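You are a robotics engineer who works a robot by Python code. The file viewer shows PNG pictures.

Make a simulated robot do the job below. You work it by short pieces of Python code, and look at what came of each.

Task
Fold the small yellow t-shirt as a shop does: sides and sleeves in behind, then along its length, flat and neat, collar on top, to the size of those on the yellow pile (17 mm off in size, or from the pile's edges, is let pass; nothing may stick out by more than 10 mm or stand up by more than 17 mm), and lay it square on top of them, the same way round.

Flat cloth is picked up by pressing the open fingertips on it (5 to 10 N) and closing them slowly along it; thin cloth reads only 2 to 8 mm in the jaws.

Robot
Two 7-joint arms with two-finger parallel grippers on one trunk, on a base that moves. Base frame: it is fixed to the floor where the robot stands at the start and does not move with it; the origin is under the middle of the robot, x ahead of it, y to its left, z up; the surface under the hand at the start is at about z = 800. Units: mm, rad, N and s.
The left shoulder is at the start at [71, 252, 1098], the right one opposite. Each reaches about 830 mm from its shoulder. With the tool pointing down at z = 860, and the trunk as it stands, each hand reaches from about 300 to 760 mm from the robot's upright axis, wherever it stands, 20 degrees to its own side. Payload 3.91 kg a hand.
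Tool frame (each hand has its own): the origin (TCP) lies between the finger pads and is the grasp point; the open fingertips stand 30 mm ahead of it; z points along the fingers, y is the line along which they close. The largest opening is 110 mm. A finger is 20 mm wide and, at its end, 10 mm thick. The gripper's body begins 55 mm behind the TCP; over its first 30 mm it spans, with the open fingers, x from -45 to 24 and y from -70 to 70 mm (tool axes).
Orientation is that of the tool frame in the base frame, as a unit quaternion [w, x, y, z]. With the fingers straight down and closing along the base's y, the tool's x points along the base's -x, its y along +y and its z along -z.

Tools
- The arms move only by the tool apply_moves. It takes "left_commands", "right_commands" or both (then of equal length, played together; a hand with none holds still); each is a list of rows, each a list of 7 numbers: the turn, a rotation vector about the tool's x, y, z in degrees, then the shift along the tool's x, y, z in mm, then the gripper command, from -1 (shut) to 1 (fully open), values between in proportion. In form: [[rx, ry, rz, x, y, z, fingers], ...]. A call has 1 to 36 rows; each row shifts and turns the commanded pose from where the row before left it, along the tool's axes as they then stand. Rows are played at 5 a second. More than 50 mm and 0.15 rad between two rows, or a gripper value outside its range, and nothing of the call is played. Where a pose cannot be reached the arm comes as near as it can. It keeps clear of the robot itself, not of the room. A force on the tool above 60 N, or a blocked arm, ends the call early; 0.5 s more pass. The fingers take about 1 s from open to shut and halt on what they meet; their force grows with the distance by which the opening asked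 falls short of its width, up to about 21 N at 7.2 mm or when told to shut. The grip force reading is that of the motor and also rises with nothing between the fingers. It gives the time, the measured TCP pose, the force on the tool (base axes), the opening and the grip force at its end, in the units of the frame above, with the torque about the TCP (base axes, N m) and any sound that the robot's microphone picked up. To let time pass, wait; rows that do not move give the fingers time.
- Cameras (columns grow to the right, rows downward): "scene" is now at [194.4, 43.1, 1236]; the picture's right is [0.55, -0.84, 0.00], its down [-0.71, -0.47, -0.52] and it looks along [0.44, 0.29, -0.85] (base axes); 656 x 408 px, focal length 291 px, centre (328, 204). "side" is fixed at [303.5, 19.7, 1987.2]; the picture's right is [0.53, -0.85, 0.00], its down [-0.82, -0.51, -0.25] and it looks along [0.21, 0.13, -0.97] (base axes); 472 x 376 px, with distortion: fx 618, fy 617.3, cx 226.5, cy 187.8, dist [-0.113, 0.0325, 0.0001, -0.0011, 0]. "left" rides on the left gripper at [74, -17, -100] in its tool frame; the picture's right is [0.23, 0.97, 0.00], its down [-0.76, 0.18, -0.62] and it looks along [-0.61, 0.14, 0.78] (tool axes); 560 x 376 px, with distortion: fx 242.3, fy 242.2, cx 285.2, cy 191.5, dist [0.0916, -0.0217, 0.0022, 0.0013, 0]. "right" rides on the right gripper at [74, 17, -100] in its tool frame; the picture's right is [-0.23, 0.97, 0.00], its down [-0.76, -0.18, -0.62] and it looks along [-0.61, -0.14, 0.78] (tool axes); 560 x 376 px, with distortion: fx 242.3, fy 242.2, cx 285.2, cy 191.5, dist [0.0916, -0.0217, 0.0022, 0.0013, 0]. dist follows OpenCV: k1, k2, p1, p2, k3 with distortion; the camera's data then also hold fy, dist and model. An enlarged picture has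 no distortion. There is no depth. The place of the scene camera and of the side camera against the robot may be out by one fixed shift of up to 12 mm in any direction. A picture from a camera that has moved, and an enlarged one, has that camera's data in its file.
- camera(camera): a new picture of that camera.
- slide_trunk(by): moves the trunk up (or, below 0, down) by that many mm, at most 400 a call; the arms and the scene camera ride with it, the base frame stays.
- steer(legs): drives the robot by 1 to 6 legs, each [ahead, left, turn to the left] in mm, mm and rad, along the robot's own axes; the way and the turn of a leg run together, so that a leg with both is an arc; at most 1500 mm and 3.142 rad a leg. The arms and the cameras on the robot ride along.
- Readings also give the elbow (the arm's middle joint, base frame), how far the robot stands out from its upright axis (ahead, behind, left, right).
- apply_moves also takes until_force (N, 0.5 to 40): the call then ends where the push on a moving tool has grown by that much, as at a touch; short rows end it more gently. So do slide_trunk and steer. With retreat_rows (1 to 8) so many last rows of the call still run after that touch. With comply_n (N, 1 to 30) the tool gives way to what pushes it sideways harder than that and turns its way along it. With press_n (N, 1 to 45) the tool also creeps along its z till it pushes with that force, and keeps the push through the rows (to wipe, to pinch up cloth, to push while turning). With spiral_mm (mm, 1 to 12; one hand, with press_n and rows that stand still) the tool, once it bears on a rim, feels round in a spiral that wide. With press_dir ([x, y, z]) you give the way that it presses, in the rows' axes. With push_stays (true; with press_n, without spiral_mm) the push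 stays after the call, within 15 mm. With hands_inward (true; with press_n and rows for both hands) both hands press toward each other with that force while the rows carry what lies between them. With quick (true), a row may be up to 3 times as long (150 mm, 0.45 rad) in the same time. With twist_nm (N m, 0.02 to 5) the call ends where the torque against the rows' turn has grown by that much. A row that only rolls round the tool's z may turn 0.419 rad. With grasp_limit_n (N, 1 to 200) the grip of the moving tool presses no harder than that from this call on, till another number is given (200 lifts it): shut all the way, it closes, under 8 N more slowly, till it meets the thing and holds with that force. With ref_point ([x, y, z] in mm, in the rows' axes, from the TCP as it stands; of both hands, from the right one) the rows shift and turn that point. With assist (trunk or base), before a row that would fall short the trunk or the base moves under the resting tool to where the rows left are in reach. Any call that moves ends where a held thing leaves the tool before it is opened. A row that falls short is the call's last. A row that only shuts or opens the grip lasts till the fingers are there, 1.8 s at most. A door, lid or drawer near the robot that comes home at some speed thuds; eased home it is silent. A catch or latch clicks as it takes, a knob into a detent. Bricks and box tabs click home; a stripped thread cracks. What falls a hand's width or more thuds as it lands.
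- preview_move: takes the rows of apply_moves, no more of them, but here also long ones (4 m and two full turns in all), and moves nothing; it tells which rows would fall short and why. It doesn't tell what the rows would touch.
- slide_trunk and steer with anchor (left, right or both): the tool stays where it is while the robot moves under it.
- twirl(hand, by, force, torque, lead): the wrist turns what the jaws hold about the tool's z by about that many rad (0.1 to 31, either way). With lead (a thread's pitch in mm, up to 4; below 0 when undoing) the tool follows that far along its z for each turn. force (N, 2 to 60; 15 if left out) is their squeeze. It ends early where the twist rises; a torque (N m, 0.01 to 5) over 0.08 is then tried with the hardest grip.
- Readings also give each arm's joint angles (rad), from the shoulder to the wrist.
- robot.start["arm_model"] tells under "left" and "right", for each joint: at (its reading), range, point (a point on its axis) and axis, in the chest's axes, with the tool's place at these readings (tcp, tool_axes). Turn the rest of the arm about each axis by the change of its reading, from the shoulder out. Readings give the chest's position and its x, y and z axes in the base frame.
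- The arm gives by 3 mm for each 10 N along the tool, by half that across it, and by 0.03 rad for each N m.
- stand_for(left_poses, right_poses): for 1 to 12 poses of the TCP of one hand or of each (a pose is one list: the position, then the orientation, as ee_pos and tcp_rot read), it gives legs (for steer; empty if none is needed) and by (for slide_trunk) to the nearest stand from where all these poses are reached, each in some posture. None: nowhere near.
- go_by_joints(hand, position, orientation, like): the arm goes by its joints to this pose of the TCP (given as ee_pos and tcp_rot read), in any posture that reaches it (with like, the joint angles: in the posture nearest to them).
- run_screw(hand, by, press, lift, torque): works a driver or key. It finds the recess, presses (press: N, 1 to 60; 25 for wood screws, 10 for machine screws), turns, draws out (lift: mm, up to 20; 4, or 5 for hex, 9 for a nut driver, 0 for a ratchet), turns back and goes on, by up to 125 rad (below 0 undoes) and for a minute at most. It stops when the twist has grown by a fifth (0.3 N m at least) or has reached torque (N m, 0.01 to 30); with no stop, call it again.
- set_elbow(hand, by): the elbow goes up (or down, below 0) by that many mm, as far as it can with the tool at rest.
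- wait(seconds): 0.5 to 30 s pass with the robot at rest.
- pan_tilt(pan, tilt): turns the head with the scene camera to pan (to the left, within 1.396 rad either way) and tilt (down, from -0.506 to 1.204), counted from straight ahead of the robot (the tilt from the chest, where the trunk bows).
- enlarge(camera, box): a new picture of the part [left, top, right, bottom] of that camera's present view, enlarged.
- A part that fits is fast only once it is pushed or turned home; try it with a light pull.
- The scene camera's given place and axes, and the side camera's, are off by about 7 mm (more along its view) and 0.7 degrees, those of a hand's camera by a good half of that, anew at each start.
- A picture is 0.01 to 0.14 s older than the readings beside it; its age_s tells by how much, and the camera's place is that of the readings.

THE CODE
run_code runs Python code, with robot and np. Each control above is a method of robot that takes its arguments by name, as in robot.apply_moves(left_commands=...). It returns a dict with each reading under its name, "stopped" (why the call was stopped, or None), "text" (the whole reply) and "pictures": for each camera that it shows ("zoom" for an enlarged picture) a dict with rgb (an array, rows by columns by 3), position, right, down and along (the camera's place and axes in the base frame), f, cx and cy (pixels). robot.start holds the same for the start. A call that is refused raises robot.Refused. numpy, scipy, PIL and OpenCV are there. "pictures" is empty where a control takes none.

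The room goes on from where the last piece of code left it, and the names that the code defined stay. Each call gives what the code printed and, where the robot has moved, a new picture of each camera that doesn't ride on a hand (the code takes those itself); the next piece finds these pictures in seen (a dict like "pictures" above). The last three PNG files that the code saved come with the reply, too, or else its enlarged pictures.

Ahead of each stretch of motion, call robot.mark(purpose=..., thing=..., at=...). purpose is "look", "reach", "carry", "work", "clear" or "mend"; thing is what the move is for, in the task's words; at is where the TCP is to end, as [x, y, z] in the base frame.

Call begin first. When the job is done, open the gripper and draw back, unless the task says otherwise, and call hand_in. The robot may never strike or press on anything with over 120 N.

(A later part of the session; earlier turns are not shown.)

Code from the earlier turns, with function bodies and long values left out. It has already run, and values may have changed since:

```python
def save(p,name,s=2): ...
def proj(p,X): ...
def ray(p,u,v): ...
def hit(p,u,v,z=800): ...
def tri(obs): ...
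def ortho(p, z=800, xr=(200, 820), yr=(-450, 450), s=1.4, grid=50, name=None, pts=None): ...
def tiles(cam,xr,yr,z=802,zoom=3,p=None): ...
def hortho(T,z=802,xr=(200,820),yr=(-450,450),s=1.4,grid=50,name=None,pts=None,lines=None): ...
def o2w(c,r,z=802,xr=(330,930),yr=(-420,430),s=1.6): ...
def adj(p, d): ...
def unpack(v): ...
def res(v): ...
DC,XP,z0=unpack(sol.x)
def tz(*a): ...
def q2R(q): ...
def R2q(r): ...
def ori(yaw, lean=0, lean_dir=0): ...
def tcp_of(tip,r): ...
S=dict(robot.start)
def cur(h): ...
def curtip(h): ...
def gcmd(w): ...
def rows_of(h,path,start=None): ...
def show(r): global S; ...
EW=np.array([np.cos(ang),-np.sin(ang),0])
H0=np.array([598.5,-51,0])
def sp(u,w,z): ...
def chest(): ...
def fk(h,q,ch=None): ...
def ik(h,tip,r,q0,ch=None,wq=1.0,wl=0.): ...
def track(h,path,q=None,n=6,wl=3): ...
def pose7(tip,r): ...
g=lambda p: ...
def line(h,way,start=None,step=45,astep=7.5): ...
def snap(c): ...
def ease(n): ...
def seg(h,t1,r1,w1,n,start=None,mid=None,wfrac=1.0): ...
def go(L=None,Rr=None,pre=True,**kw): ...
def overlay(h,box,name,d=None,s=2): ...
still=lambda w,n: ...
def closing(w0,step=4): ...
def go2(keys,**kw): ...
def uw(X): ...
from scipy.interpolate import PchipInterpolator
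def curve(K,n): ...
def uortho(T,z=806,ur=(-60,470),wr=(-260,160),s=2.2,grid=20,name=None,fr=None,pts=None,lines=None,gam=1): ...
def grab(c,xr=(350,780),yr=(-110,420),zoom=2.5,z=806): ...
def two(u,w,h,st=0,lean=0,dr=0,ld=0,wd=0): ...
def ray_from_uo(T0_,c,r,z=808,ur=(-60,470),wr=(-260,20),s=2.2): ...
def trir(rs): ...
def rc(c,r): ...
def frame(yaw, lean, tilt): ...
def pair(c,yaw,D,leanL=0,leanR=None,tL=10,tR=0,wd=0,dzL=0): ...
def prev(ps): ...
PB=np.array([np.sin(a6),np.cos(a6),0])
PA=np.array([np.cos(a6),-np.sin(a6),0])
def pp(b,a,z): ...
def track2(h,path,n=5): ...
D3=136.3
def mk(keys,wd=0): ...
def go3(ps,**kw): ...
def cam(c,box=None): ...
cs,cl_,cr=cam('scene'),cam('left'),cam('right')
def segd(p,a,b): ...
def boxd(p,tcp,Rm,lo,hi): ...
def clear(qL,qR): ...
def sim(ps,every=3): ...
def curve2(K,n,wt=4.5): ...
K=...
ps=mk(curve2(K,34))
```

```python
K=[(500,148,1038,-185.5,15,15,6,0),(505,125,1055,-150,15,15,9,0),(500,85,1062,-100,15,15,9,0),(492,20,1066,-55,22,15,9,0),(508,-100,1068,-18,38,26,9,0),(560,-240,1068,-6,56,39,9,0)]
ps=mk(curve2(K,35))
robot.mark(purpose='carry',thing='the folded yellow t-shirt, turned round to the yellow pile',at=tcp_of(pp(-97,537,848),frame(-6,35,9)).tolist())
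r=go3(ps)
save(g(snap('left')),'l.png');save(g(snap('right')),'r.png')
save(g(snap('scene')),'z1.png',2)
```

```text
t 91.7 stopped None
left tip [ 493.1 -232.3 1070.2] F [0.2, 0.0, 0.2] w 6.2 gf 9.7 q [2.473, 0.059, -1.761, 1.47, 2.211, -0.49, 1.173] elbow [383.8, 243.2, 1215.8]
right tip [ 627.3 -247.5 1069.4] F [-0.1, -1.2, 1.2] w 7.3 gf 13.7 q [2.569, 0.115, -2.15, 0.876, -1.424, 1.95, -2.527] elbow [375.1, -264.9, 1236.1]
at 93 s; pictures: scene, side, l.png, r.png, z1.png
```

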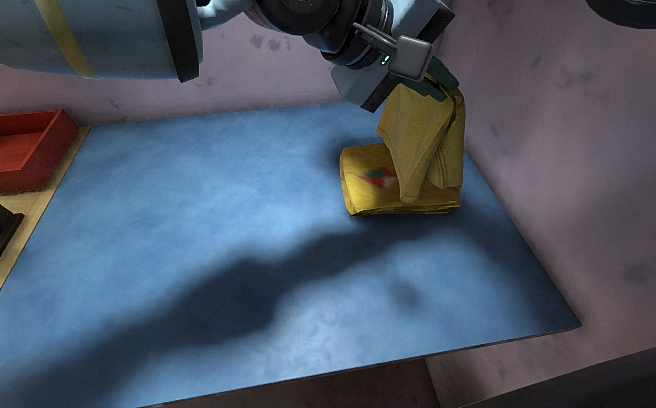

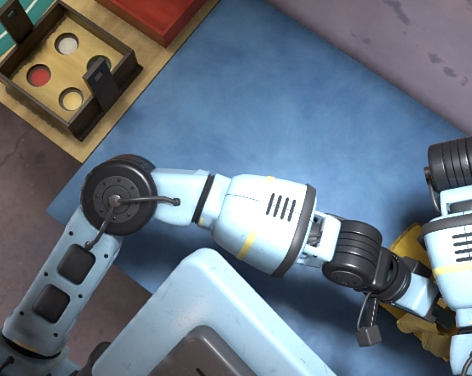

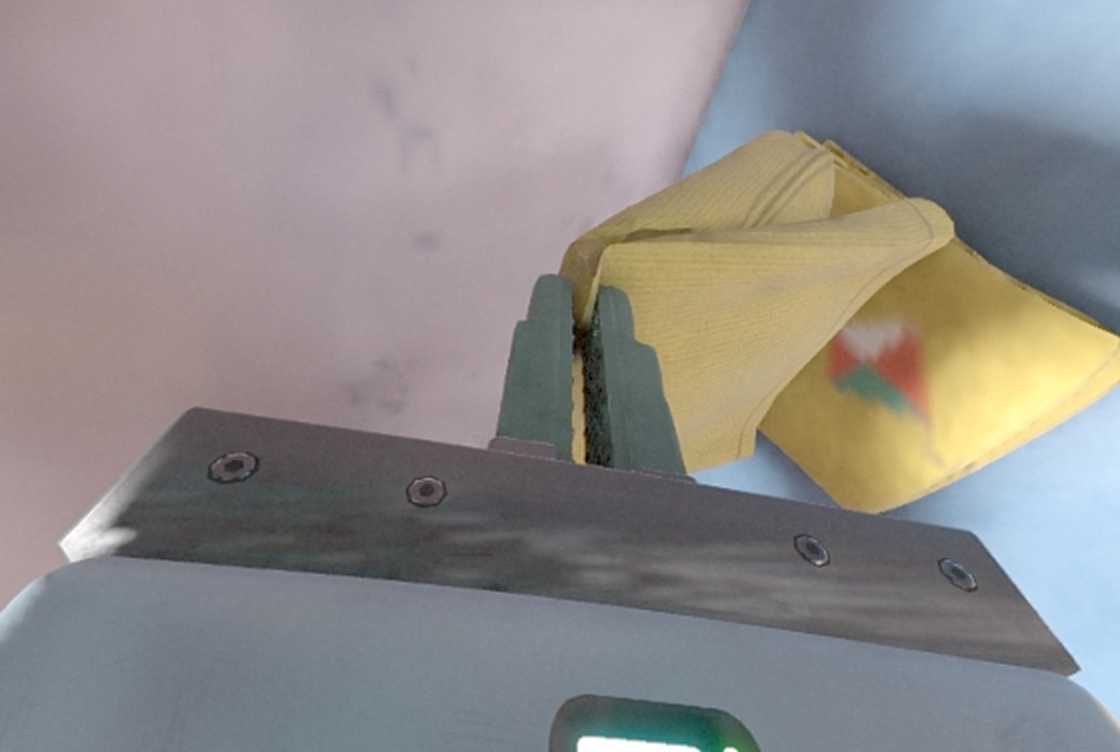

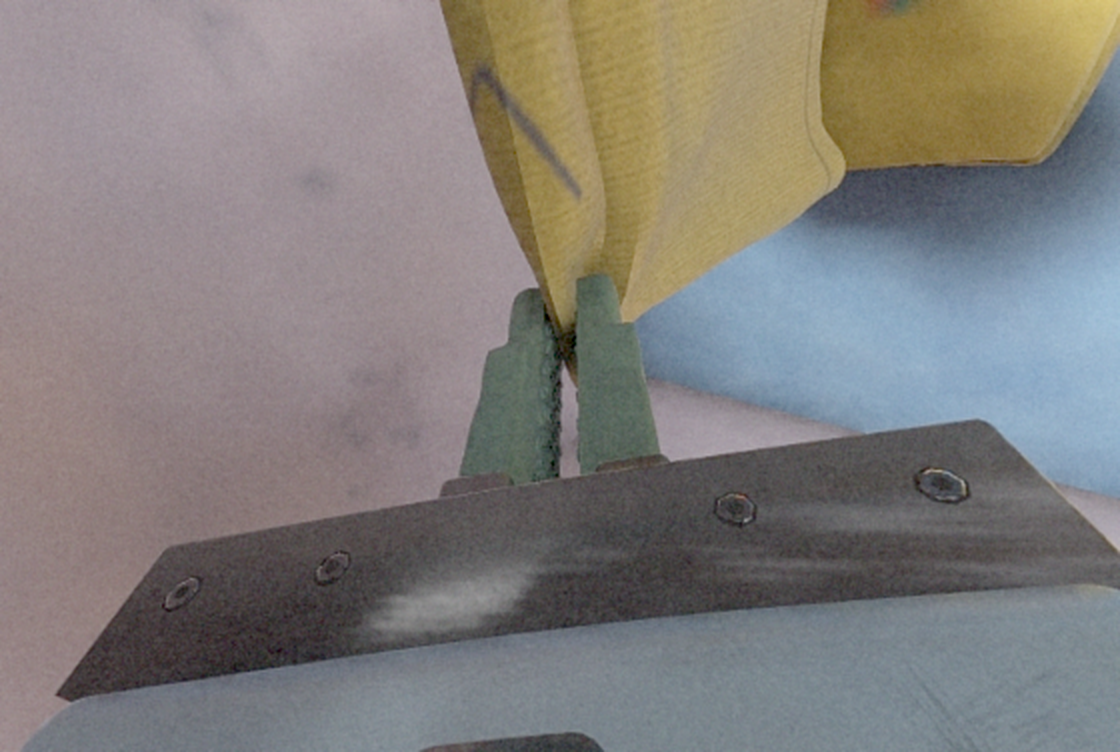

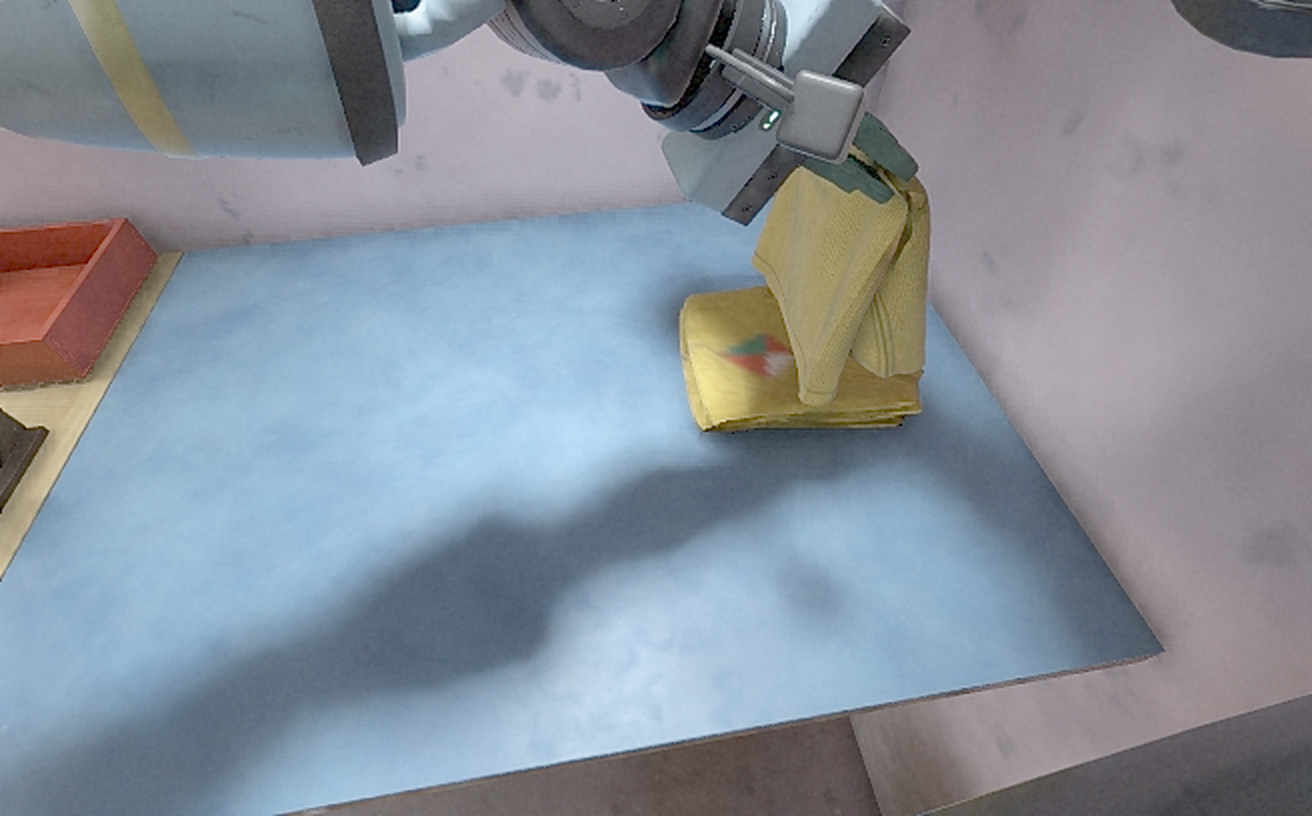

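```python
def ba(X): X=np.asarray(X);return np.array([X@PB,X@PA,X[2]]).round(1)
cs,cl_,cr=cam('scene',[330,60,510,230]),cam('left',[330,50,560,265]),cam('right',[370,0,560,130])
save(g(cs),'z1.png',2);save(g(cl_),'l.png',2);save(g(cr),'r.png',2)
print(ba(curtip('left')),ba(curtip('right')))
```

```text
[-179.5  514.7 1070.2] [-180.6  649.8 1069.4]
at 93 s; pictures: z1.png, l.png, r.png
```

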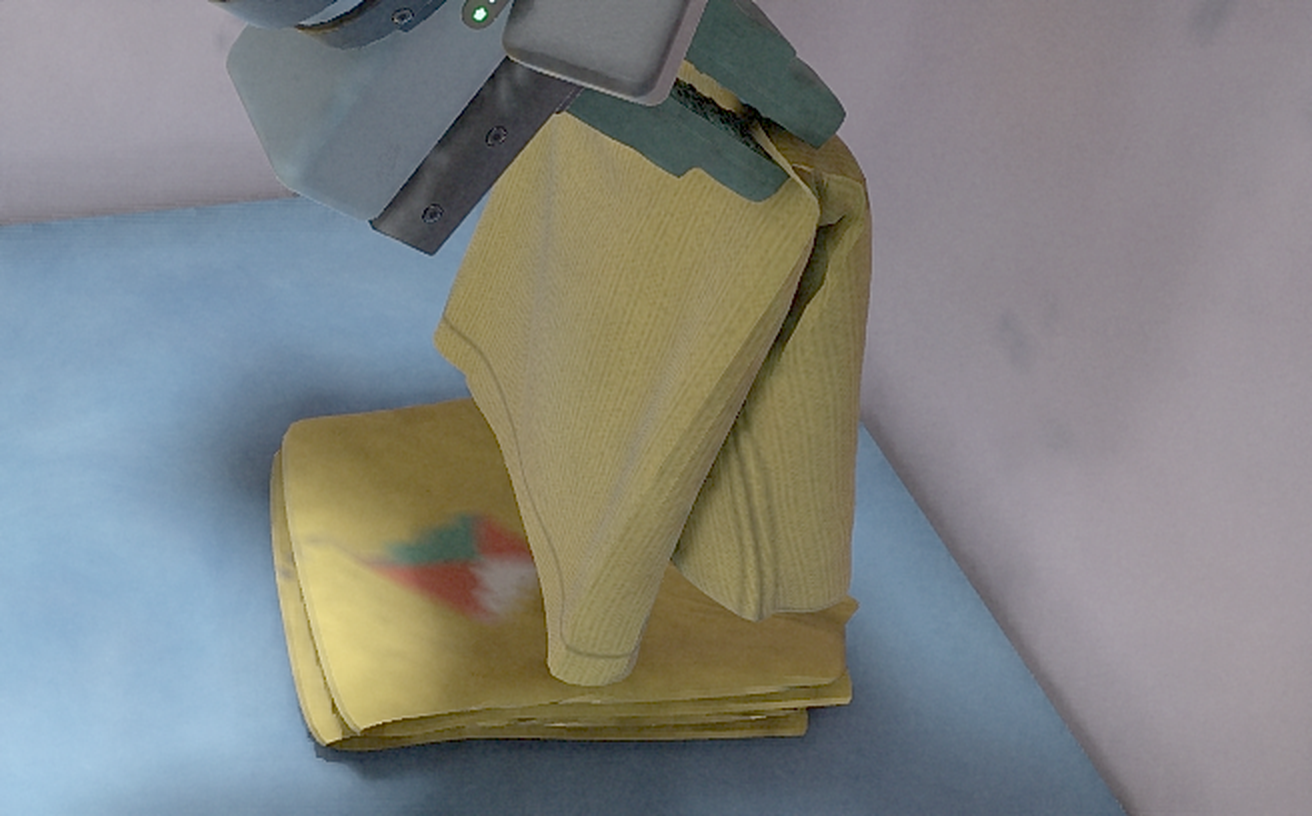

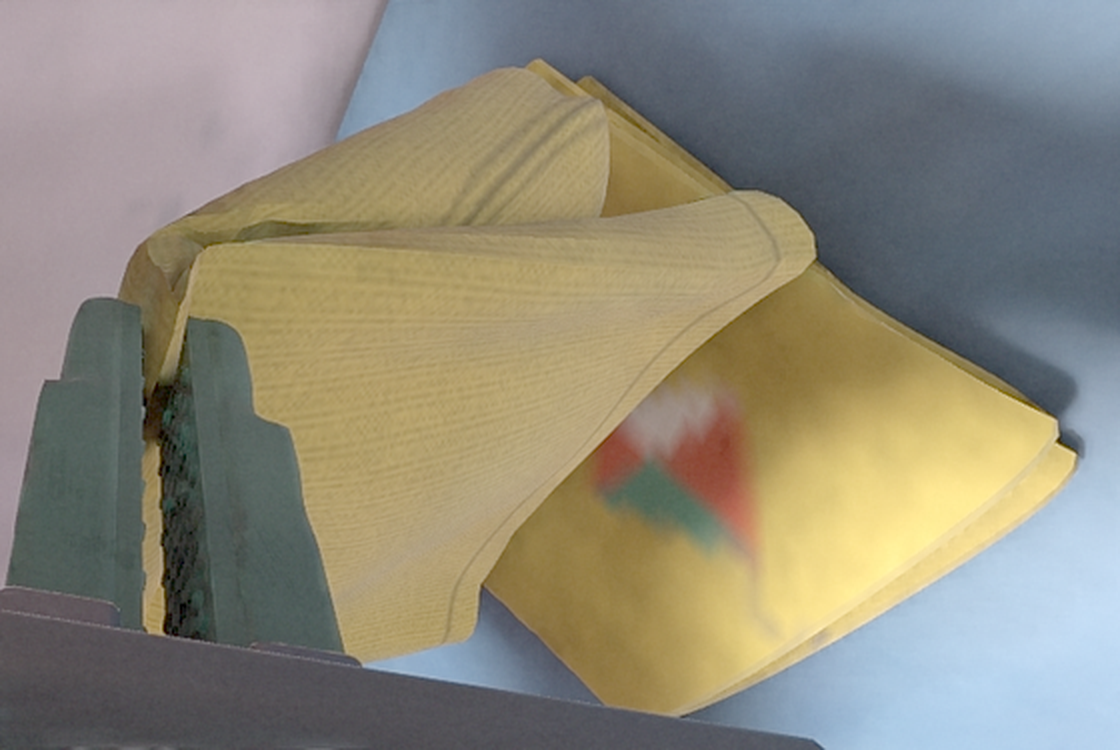

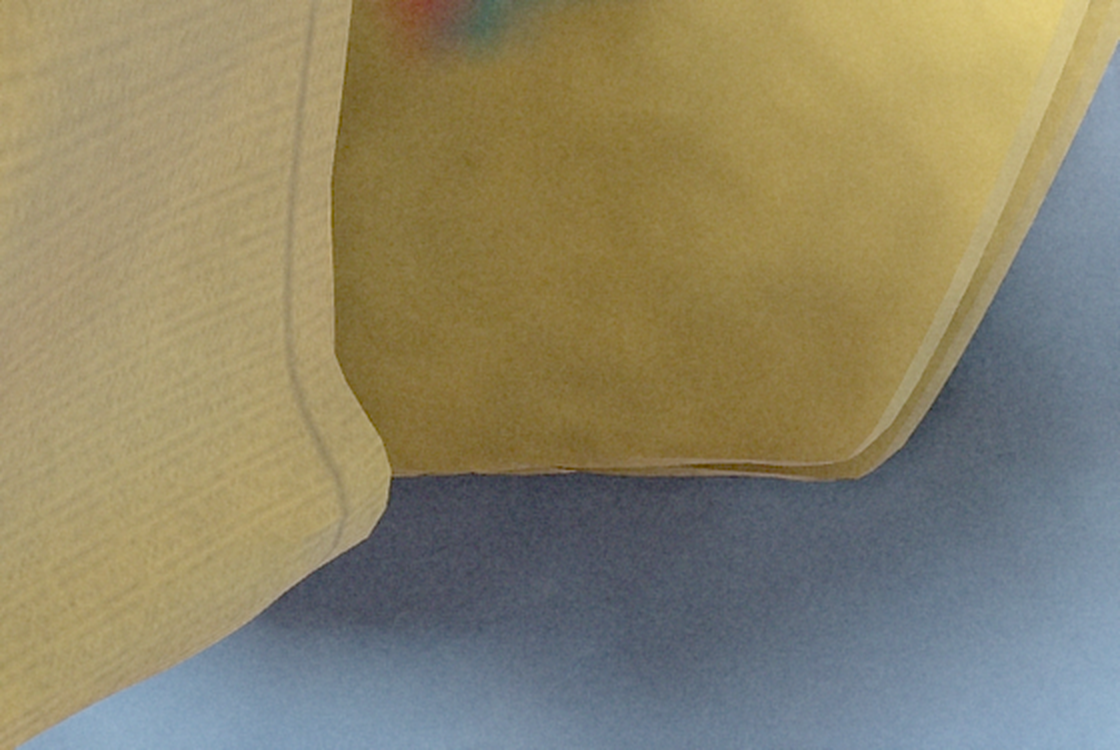

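```python
for n,obs in[('hem near lead',[(cs,552,668),(cl_,815,250)]),('hem near outer',[(cs,600,686),(cl_,772,195)]),('hem far lead',[(cs,436,345),(cl_,472,635),(cr,388,495)]),('hem far lead2',[(cs,436,345),(cr,388,495)]),
   ('shoulder near',[(cs,845,603),(cl_,520,68)]),('armhole',[(cs,760,620),(cl_,597,100)]),
   ('pile near corner',[(cs,358,733),(cl_,1057,420)]),('pile far corner',[(cs,293,424),(cr,858,458)]),('pile hem corner',[(cs,851,703),(cl_,540,60)]),('lower near corner',[(cs,328,743),(cl_,1075,452)])]:
    X,e=tri([(p,u/2,v/2) for p,u,v in obs]);print(n,ba(X),np.round(e,1))
print('L frame: near corner',ba(hit(cl_,1057/2,420/2,837)),'kite c',ba(hit(cl_,650/2,460/2,836)),'near edge',ba(hit(cl_,830/2,282/2,837)),ba(hit(cl_,610/2,125/2,837)))
print('scene : near corner',ba(hit(cs,358/2,733/2,837)),'kite c',ba(hit(cs,478/2,562/2,836)),'far corner',ba(hit(cs,293/2,424/2,837)))
print('R frame: far corner',ba(hit(cr,858/2,458/2,837)),'far edge',ba(hit(cr,400/2,470/2,837)),'kite far',ba(hit(cr,450/2,55/2,837)))
print('fit   : ',[ (n,ba(XP[n])) for n in('Pfn','Pkc','Pff','Pkf')])
```

```text
hem near lead [-153.4  503.8  879.2] [2.9 2.9]
hem near outer [-172.6  501.1  869.5] [3.7 3.7]
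hem far lead [-152.8  680.2  882.1] [1.7 0.5 1.9]
hem far lead2 [-152.8  680.3  882.5] [1.8 1.8]
shoulder near [-242.   495.6  908. ] [0.3 0.3]
armhole [-213.8  492.4  908.4] [2. 2.]
pile near corner [-91.1 521.4 829.4] [2. 2.]
pile far corner [-94.6 691.5 836.5] [1.1 1.1]
pile hem corner [-286.3  515.7  821.5] [1.3 1.3]
lower near corner [-82.2 530.8 812.1] [1.9 1.9]
L frame: near corner [-92.9 518.1 837. ] kite c [-158.7  599.8  836. ] near edge [-156.4  520.   837. ] [-242.6  516.6  837. ]
scene : near corner [-87.8 517.1 837. ] kite c [-154.4  597.1  836. ] far corner [-93.4 691.3 837. ]
R frame: far corner [-95.6 691.1 837. ] far edge [-164.3  692.3  837. ] kite far [-164.1  624.5  837. ]
fit   :  [('Pfn', array([-88.7, 517.1, 838.2])), ('Pkc', array([-156.4,  598.9,  833.9])), ('Pff', array([-93.2, 691.5, 837.2])), ('Pkf', array([-162. ,  623. ,  837.1]))]
at 93 s; pictures: none, as the robot has not moved
```

```python
D3=136.5
def mkb(keys,wd=0): return mk([(*pp(k[0],k[1],k[2]),-6,*k[3:]) for k in keys],wd)
for lL,lR,tl in[(68,46,9),(75,50,9),(75,50,7),(82,52,8),(82,58,8)]:
    keys=[(-230,595,1066,62,42,tl,0),(-270,602,1060,lL-3,lR-2,tl,0)]+[(b,602,1045,lL,lR,tl,0) for b in(-290,-300,-310,-320,-330)]
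    t=prev(mkb(keys));print(lL,lR,tl,' | '.join(x[:150] for x in t.split('\n')))
```

```text
68 46 9 left hand would fall short: row 4, 5, 6, 7 (row 4: the arm would meet the robot's body; short by 6.0 mm and 0.0 rad; no clear posture reaches the last
75 50 9 left hand would fall short: row 6, 7 (row 6: the arm would meet the robot's body; short by 9.0 mm and 0.0 rad; no clear posture reaches the last pose 
75 50 7 left hand would fall short: row 6, 7 (row 6: the arm would meet the robot's body; short by 10.0 mm and 0.0 rad; no clear posture reaches the last pose
82 52 8 left hand would fall short: row 7 (row 7: the arm would meet the robot's body; short by 9.0 mm and 0.0 rad; no clear posture reaches the last pose fro
82 58 8 left hand would fall short: row 7 (row 7: the arm would meet the robot's body; short by 9.0 mm and 0.0 rad; no clear posture reaches the last pose fro
at 93 s; pictures: scene, side
```

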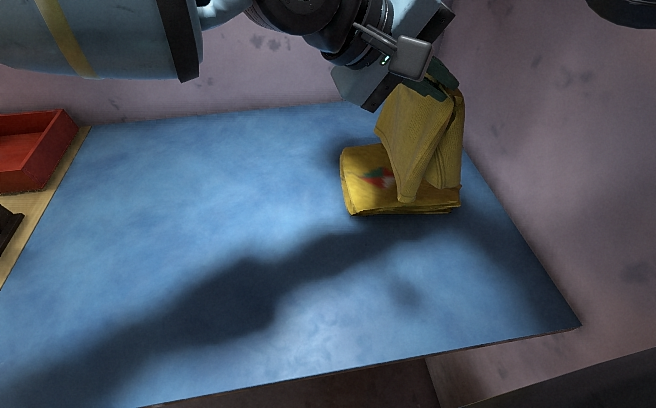

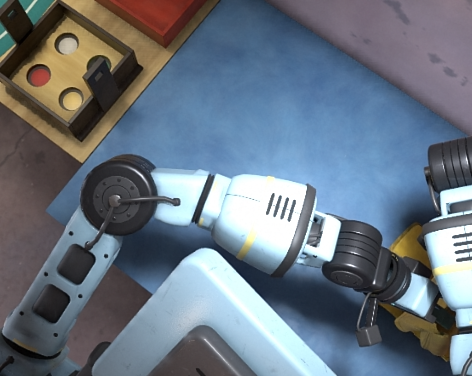

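```python
K=[(-180,582.3,1068,56,39,9,0),(-235,595,1065,65,44,9,0),(-285,601,1057,74,50,9,0),(-312,602,1046,78,53,9,0)]
def curve3(K,n):
    K=np.array(K,float);d=np.r_[0,np.cumsum(np.linalg.norm(np.diff(K[:,:3],axis=0),axis=1))];f=PchipInterpolator(d/d[-1],K,axis=0)
    a=np.linspace(0,1,n+1)[1:];return [tuple(f(x)) for x in .3*a+.7*(3*a*a-2*a**3)]
ps=mkb(curve3(K,13));sim(ps,4)
r=go3(ps)
cs,cl_,cr=cam('scene',[370,60,570,250]),cam('left'),cam('right')
save(g(cs),'z1.png',2);save(g(cl_),'l.png',2);save(g(cr),'r.png',2)
print(ba(curtip('left')),ba(curtip('right')))
```

```text
3 [ 497. -267. 1069.] [ 633. -281. 1067.] camL,camR,wall,elbow 58 15 157 [ 373. -273. 1240.] err 0.0 0.0 qR [ 2.59  0.13 -2.26  0.89 -1.41  1.9  -2.58]
7 [ 500. -321. 1063.] [ 636. -336. 1061.] camL,camR,wall,elbow 60 17 131 [ 372. -299. 1235.] err 0.0 0.0 qR [ 2.58  0.21 -2.31  0.94 -1.52  1.88 -2.61]
11 [ 499. -362. 1050.] [ 634. -376. 1048.] camL,camR,wall,elbow 66 19 108 [ 372. -322. 1226.] err 0.0 0.0 qR [ 2.56  0.28 -2.32  1.01 -1.63  1.88 -2.6 ]
12 [ 498. -366. 1048.] [ 634. -380. 1046.] camL,camR,wall,elbow 67 19 104 [ 372. -325. 1224.] err 0.0 0.0 qR [ 2.55  0.29 -2.31  1.01 -1.64  1.88 -2.6 ]
t 96.3 stopped None
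left tip [ 498.7 -366.6 1048.3] F [0.4, 0.0, -0.2] w 6.2 gf 9.5 q [2.044, -0.251, -1.525, 1.084, 2.18, -0.291, 0.846] elbow [386.0, 139.8, 1085.1]
right tip [ 634.8 -380.6 1045.2] F [0.1, -2.1, 1.8] w 7.3 gf 13.5 q [2.564, 0.274, -2.354, 1.012, -1.606, 1.854, -2.597] elbow [371.1, -321.8, 1227.9]
[-312.4  534.2 1048.3] [-312.2  671.1 1045.2]
at 96 s; pictures: scene, side, z1.png, l.png, r.png
```

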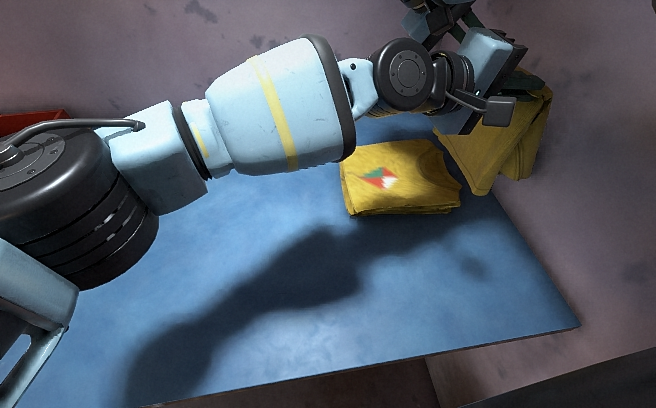

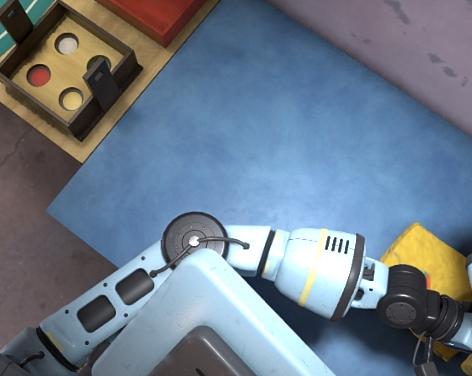

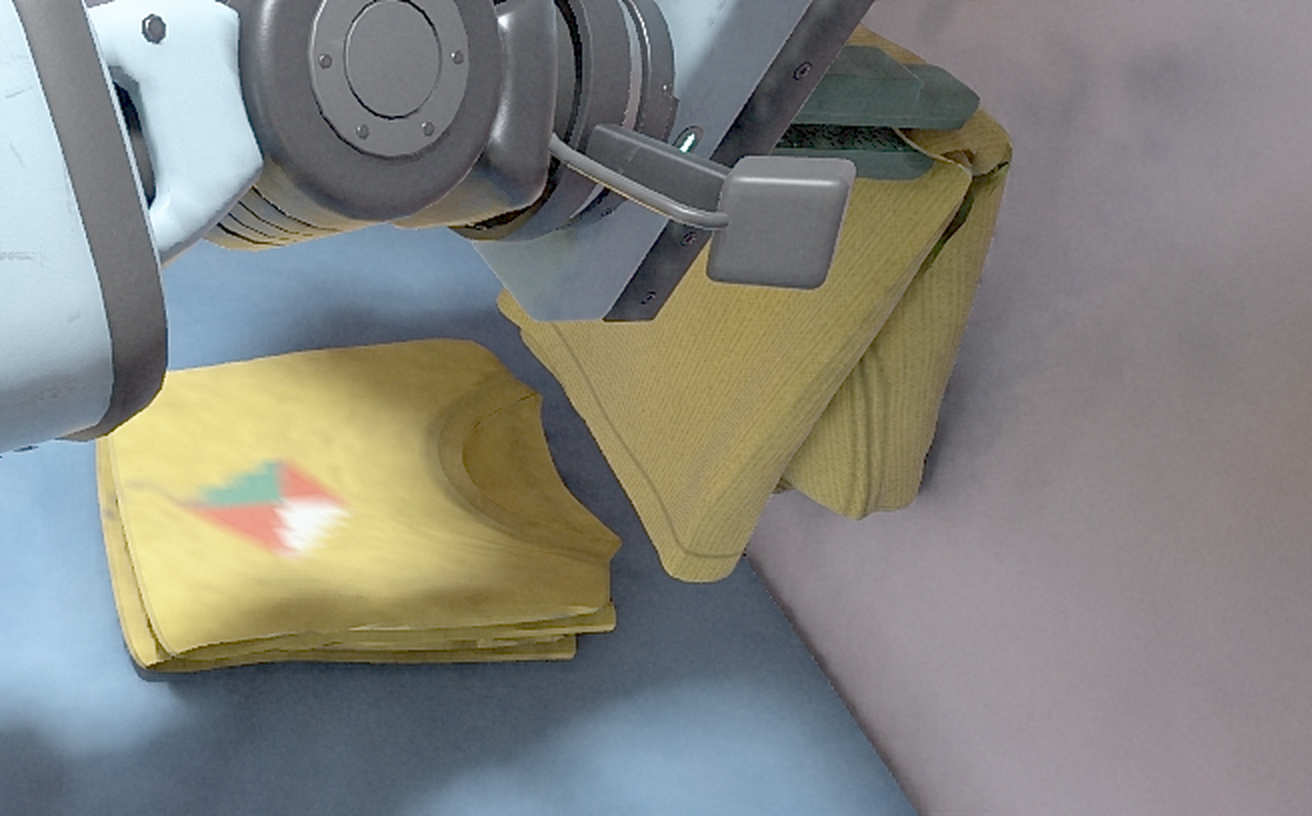

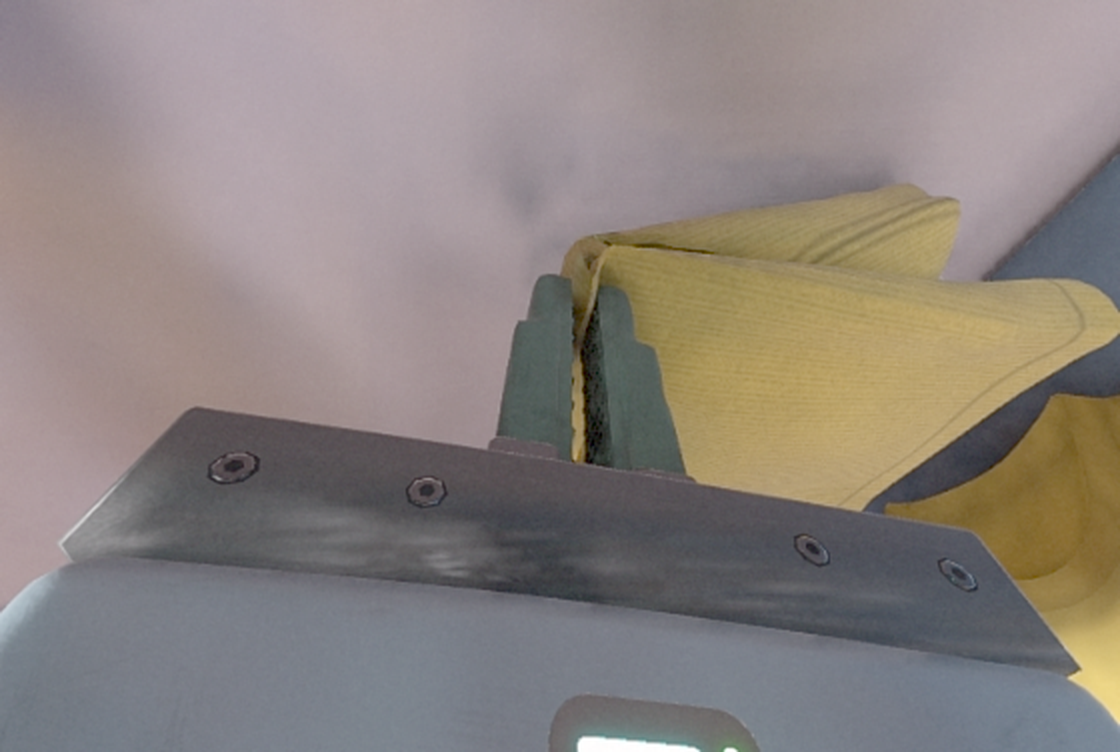

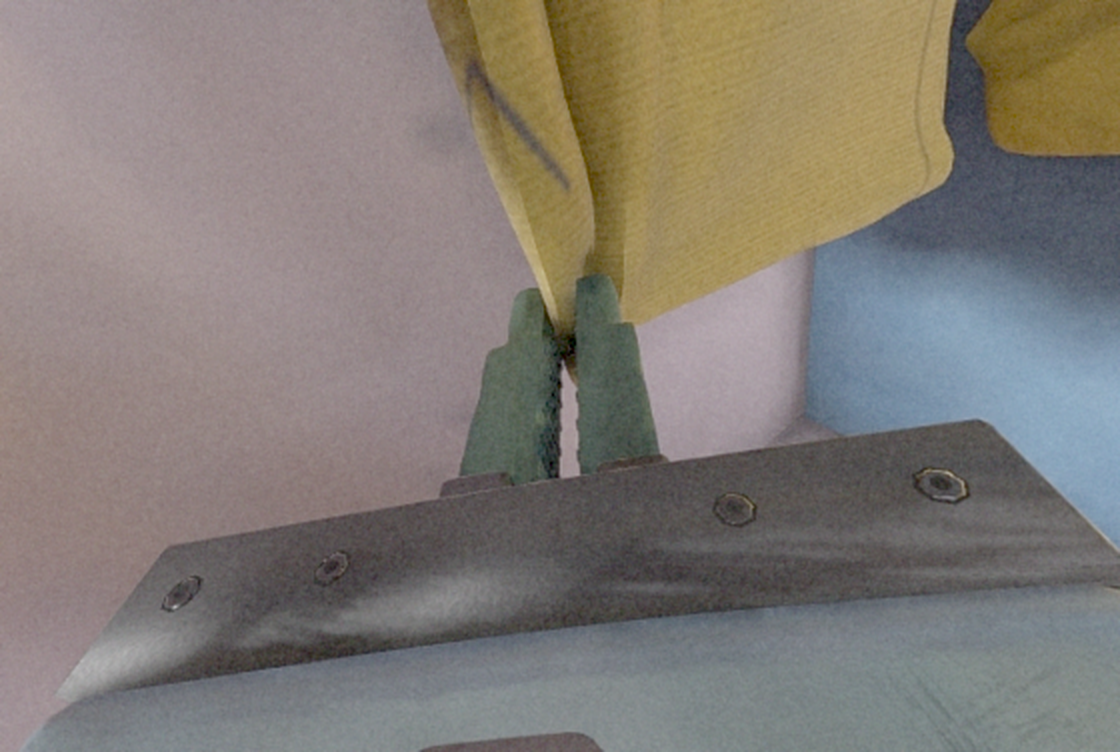

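```python
for n,obs in[('hem near lead',[(cs,668,575),(cl_,1119,325)]),('hem near outer',[(cs,705,583),(cl_,1085,283)]),('stitch near lead',[(cs,680,545),(cl_,1083,328)]),('hem far lead',[(cs,498,308),(cr,952,170)]),
   ('shoulder near',[(cs,918,497),(cl_,905,184)]),('armhole',[(cs,860,517),(cl_,957,200)]),('pile collar far',[(cs,541,396),(cr,966,42),(cl_,886,503)]),('pile collar near',[(cs,622,544),(cl_,1052,395)])]:
    X,e=tri([(p,u/2,v/2) for p,u,v in obs]);print(n,ba(X),np.round(e,1))
for u,v in[(560,390),(600,445),(640,520)]: print('hem edge',ba(hit(cs,u/2,v/2,862)))
for u,v in[(945,110),(950,50),(955,0)]: print('hem edge R',ba(hit(cr,u/2,v/2,862)))
```

```text
hem near lead [-305.2  521.8  846.5] [2.7 2.7]
hem near outer [-326.   520.2  839.7] [4.4 4.4]
stitch near lead [-303.3  522.7  865. ] [2.6 2.6]
hem far lead [-293.5  699.1  853.2] [2.2 2.2]
shoulder near [-380.2  509.6  896.6] [0.3 0.3]
armhole [-355.2  504.3  894.9] [1.5 1.5]
pile collar far [-307.9  657.7  830.1] [2.9 3.4 1. ]
pile collar near [-310.4  563.7  819.9] [0.5 0.5]
hem edge [-291.5  626.1  862. ]
hem edge [-294.8  588.3  862. ]
hem edge [-292.9  542.2  862. ]
hem edge R [-300.   672.2  862. ]
hem edge R [-303.1  651.9  862. ]
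hem edge R [-305.1  636.6  862. ]
at 96 s; pictures: none, as the robot has not moved
```

```python
KA=[(-312,602.5,1046,78,53,9,0),(-309,600,1030,77,53,9,0),(-296,599.5,1020,74,52,9,0),(-260,600,1015,67,48,9,0),(-220,601,1005,60,45,9,0),(-180,602.5,984,53,41,9,0)]
KB=[(-180,602.5,984,53,41,9,0),(-148,604,954,47,37,9,0),(-121,605,914,42,33,9,0),(-107,605.5,877,39,31,9,0),(-101,605.5,857,38,30,9,0)]
KC=[(-101,605.5,858,38,30,9,0),(-95,605.5,862,38,30,9,0),(-85,605.5,870,37,29,9,0),(-73,605.5,884,34,25,9,0),(-62,603,910,28,18,9,0)]
pa,pb=mkb(curve3(KA,16)),mkb(curve3(KB,13))
print(prev(pa+pb+mkb(KC)));sim(pa+pb+mkb(KC),5)
```

```text
every row is in reach
4 [ 498. -344. 1021.] [ 634. -358. 1019.] camL,camR,wall,elbow 72 16 112 [ 378. -318. 1212.] err 0.0 0.0 qR [ 2.51  0.27 -2.28  1.03 -1.62  1.87 -2.53]
9 [ 506. -281. 1009.] [ 642. -295. 1007.] camL,camR,wall,elbow 65 15 151 [ 387. -280. 1204.] err 0.0 0.0 qR [ 2.47  0.16 -2.24  0.91 -1.52  1.87 -2.51]
14 [ 512. -238.  988.] [ 648. -253.  986.] camL,camR,wall,elbow 63 15 179 [ 393. -253. 1188.] err 0.0 0.0 qR [ 2.42  0.07 -2.21  0.82 -1.47  1.85 -2.5 ]
19 [ 517. -207.  960.] [ 653. -221.  958.] camL,camR,wall,elbow 64 15 197 [ 397. -235. 1169.] err 0.0 0.0 qR [ 2.35  0.02 -2.17  0.74 -1.46  1.81 -2.48]
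24 [ 522. -168.  896.] [ 658. -182.  894.] camL,camR,wall,elbow 73 15 220 [ 402. -213. 1126.] err 0.0 0.0 qR [ 2.22 -0.04 -2.1   0.63 -1.48  1.73 -2.45]
29 [ 524. -157.  860.] [ 660. -171.  858.] camL,camR,wall,elbow 76 15 229 [ 402. -203. 1100.] err 0.0 0.0 qR [ 2.14 -0.07 -2.04  0.56 -1.54  1.7  -2.45]
33 [ 525. -118.  912.] [ 661. -132.  910.] camL,camR,wall,elbow 83 15 213 [ 402. -219. 1135.] err 0.0 0.0 qR [ 2.23 -0.01 -1.91  0.64 -1.45  1.69 -2.42]
at 97 s; pictures: scene, side
```

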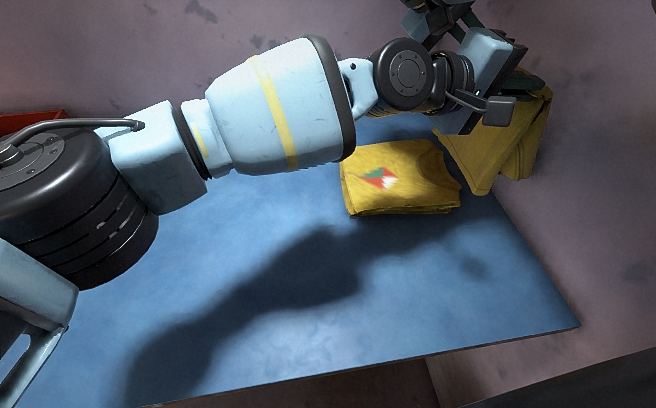

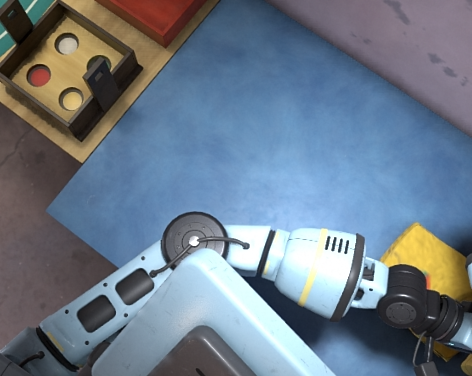

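```python
robot.mark(purpose='carry',thing='the folded yellow t-shirt, laid square on the yellow pile',at=tcp_of(*pb[-1][0][:2]).tolist())
r=go3(pa)
cs,cl_,cr=cam('scene',[320,80,520,240]),cam('left'),cam('right')
save(g(cs),'z1.png',2);save(g(cl_),'l.png',2);save(g(cr),'r.png',2)
print(ba(curtip('left')),ba(curtip('right')))
```

```text
t 100.6 stopped None
left tip [ 512.3 -234.3  986.9] F [-0.1, 0.2, -0.1] w 5.4 gf 21.2 q [2.361, 0.012, -1.852, 1.414, 2.168, -0.438, 1.105] elbow [395.1, 227.0, 1176.3]
right tip [ 648.  -248.6  984.2] F [0.1, -1.6, 1.3] w 7.3 gf 13.3 q [2.421, 0.077, -2.197, 0.826, -1.477, 1.843, -2.487] elbow [392.9, -253.1, 1187.1]
[-179.5  534.   986.9] [-179.6  670.4  984.2]
at 101 s; pictures: scene, side, z1.png, l.png, r.png
```

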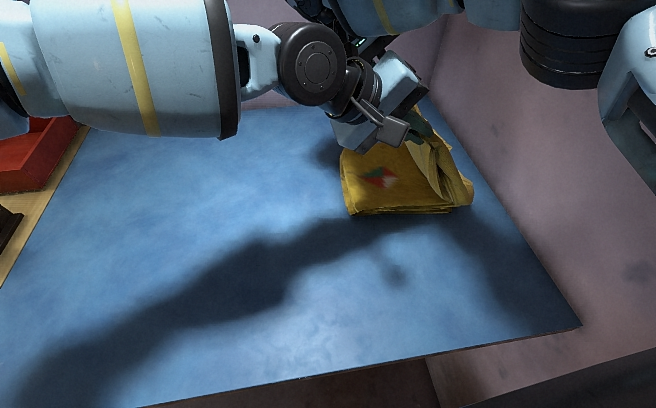

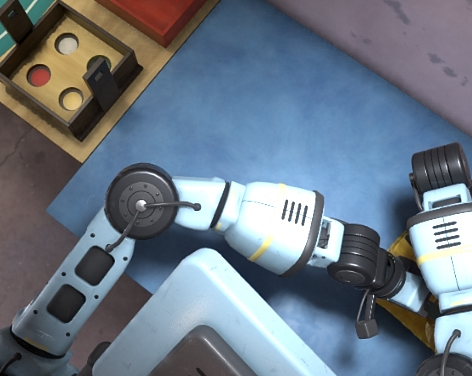

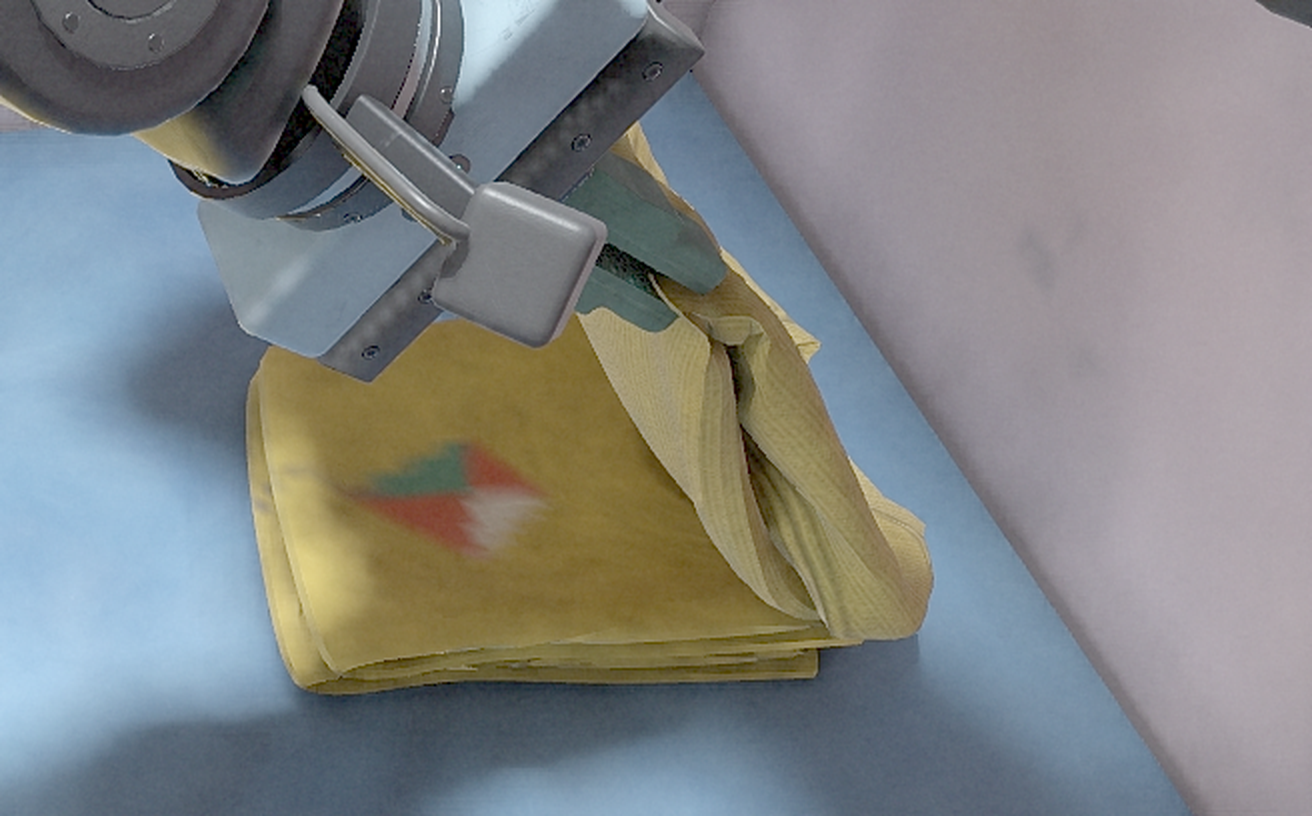

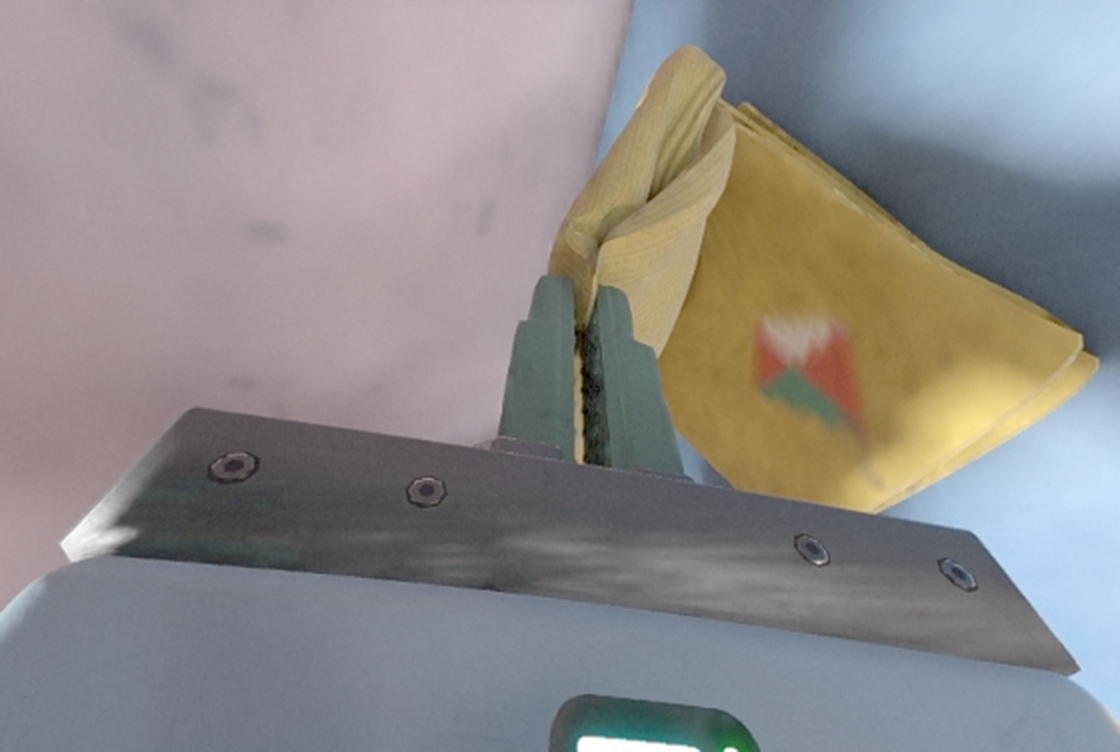

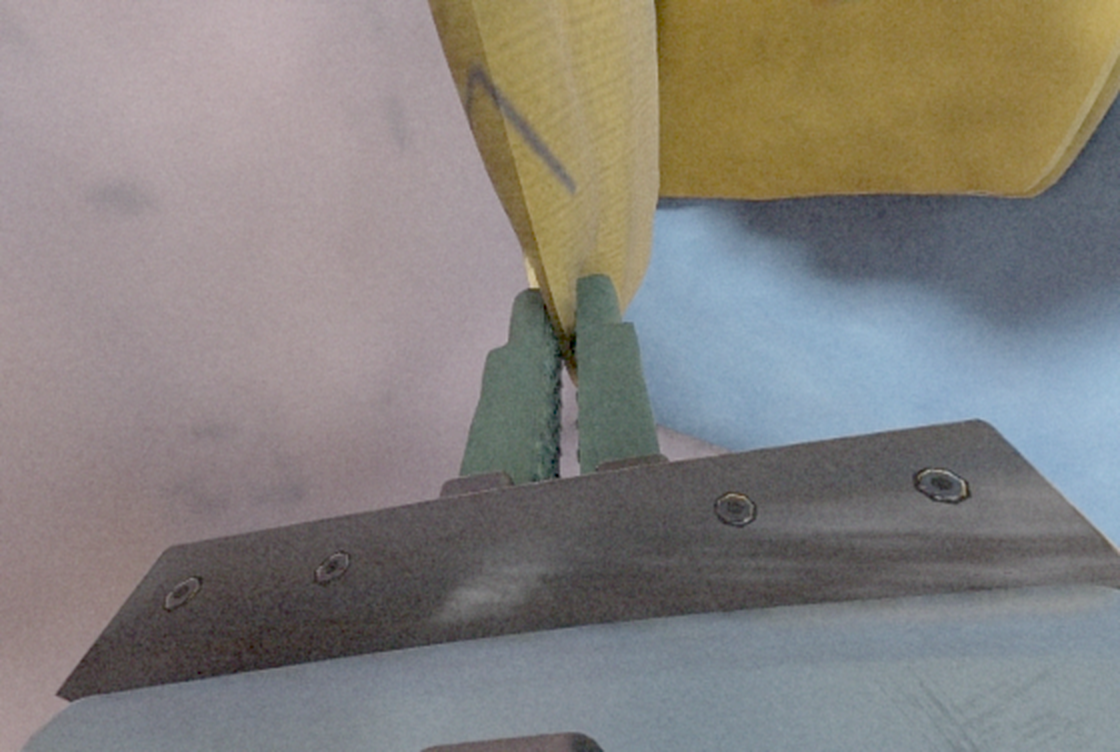

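```python
r=go3(pb)
cs,cl_,cr=cam('scene',[310,100,510,240]),cam('left'),cam('right')
save(g(cs),'z1.png',2);save(g(cl_),'l.png',2);save(g(cr),'r.png',2)
print(ba(curtip('left')),ba(curtip('right')))
```

```text
t 103.6 stopped None
left tip [ 523.9 -155.9  860.6] F [0.1, 0.5, 2.1] w 5.4 gf 21.5 q [2.311, 0.052, -2.07, 1.473, 2.04, -0.449, 1.115] elbow [399.9, 243.1, 1157.1]
right tip [ 659.6 -170.9  859. ] F [0.0, -1.5, 5.8] w 7.3 gf 13.9 q [2.161, -0.079, -2.131, 0.565, -1.456, 1.674, -2.447] elbow [401.1, -200.0, 1105.1]
[-100.3  537.3  860.6] [-101.   673.9  859. ]
at 104 s; pictures: scene, side, z1.png, l.png, r.png
```

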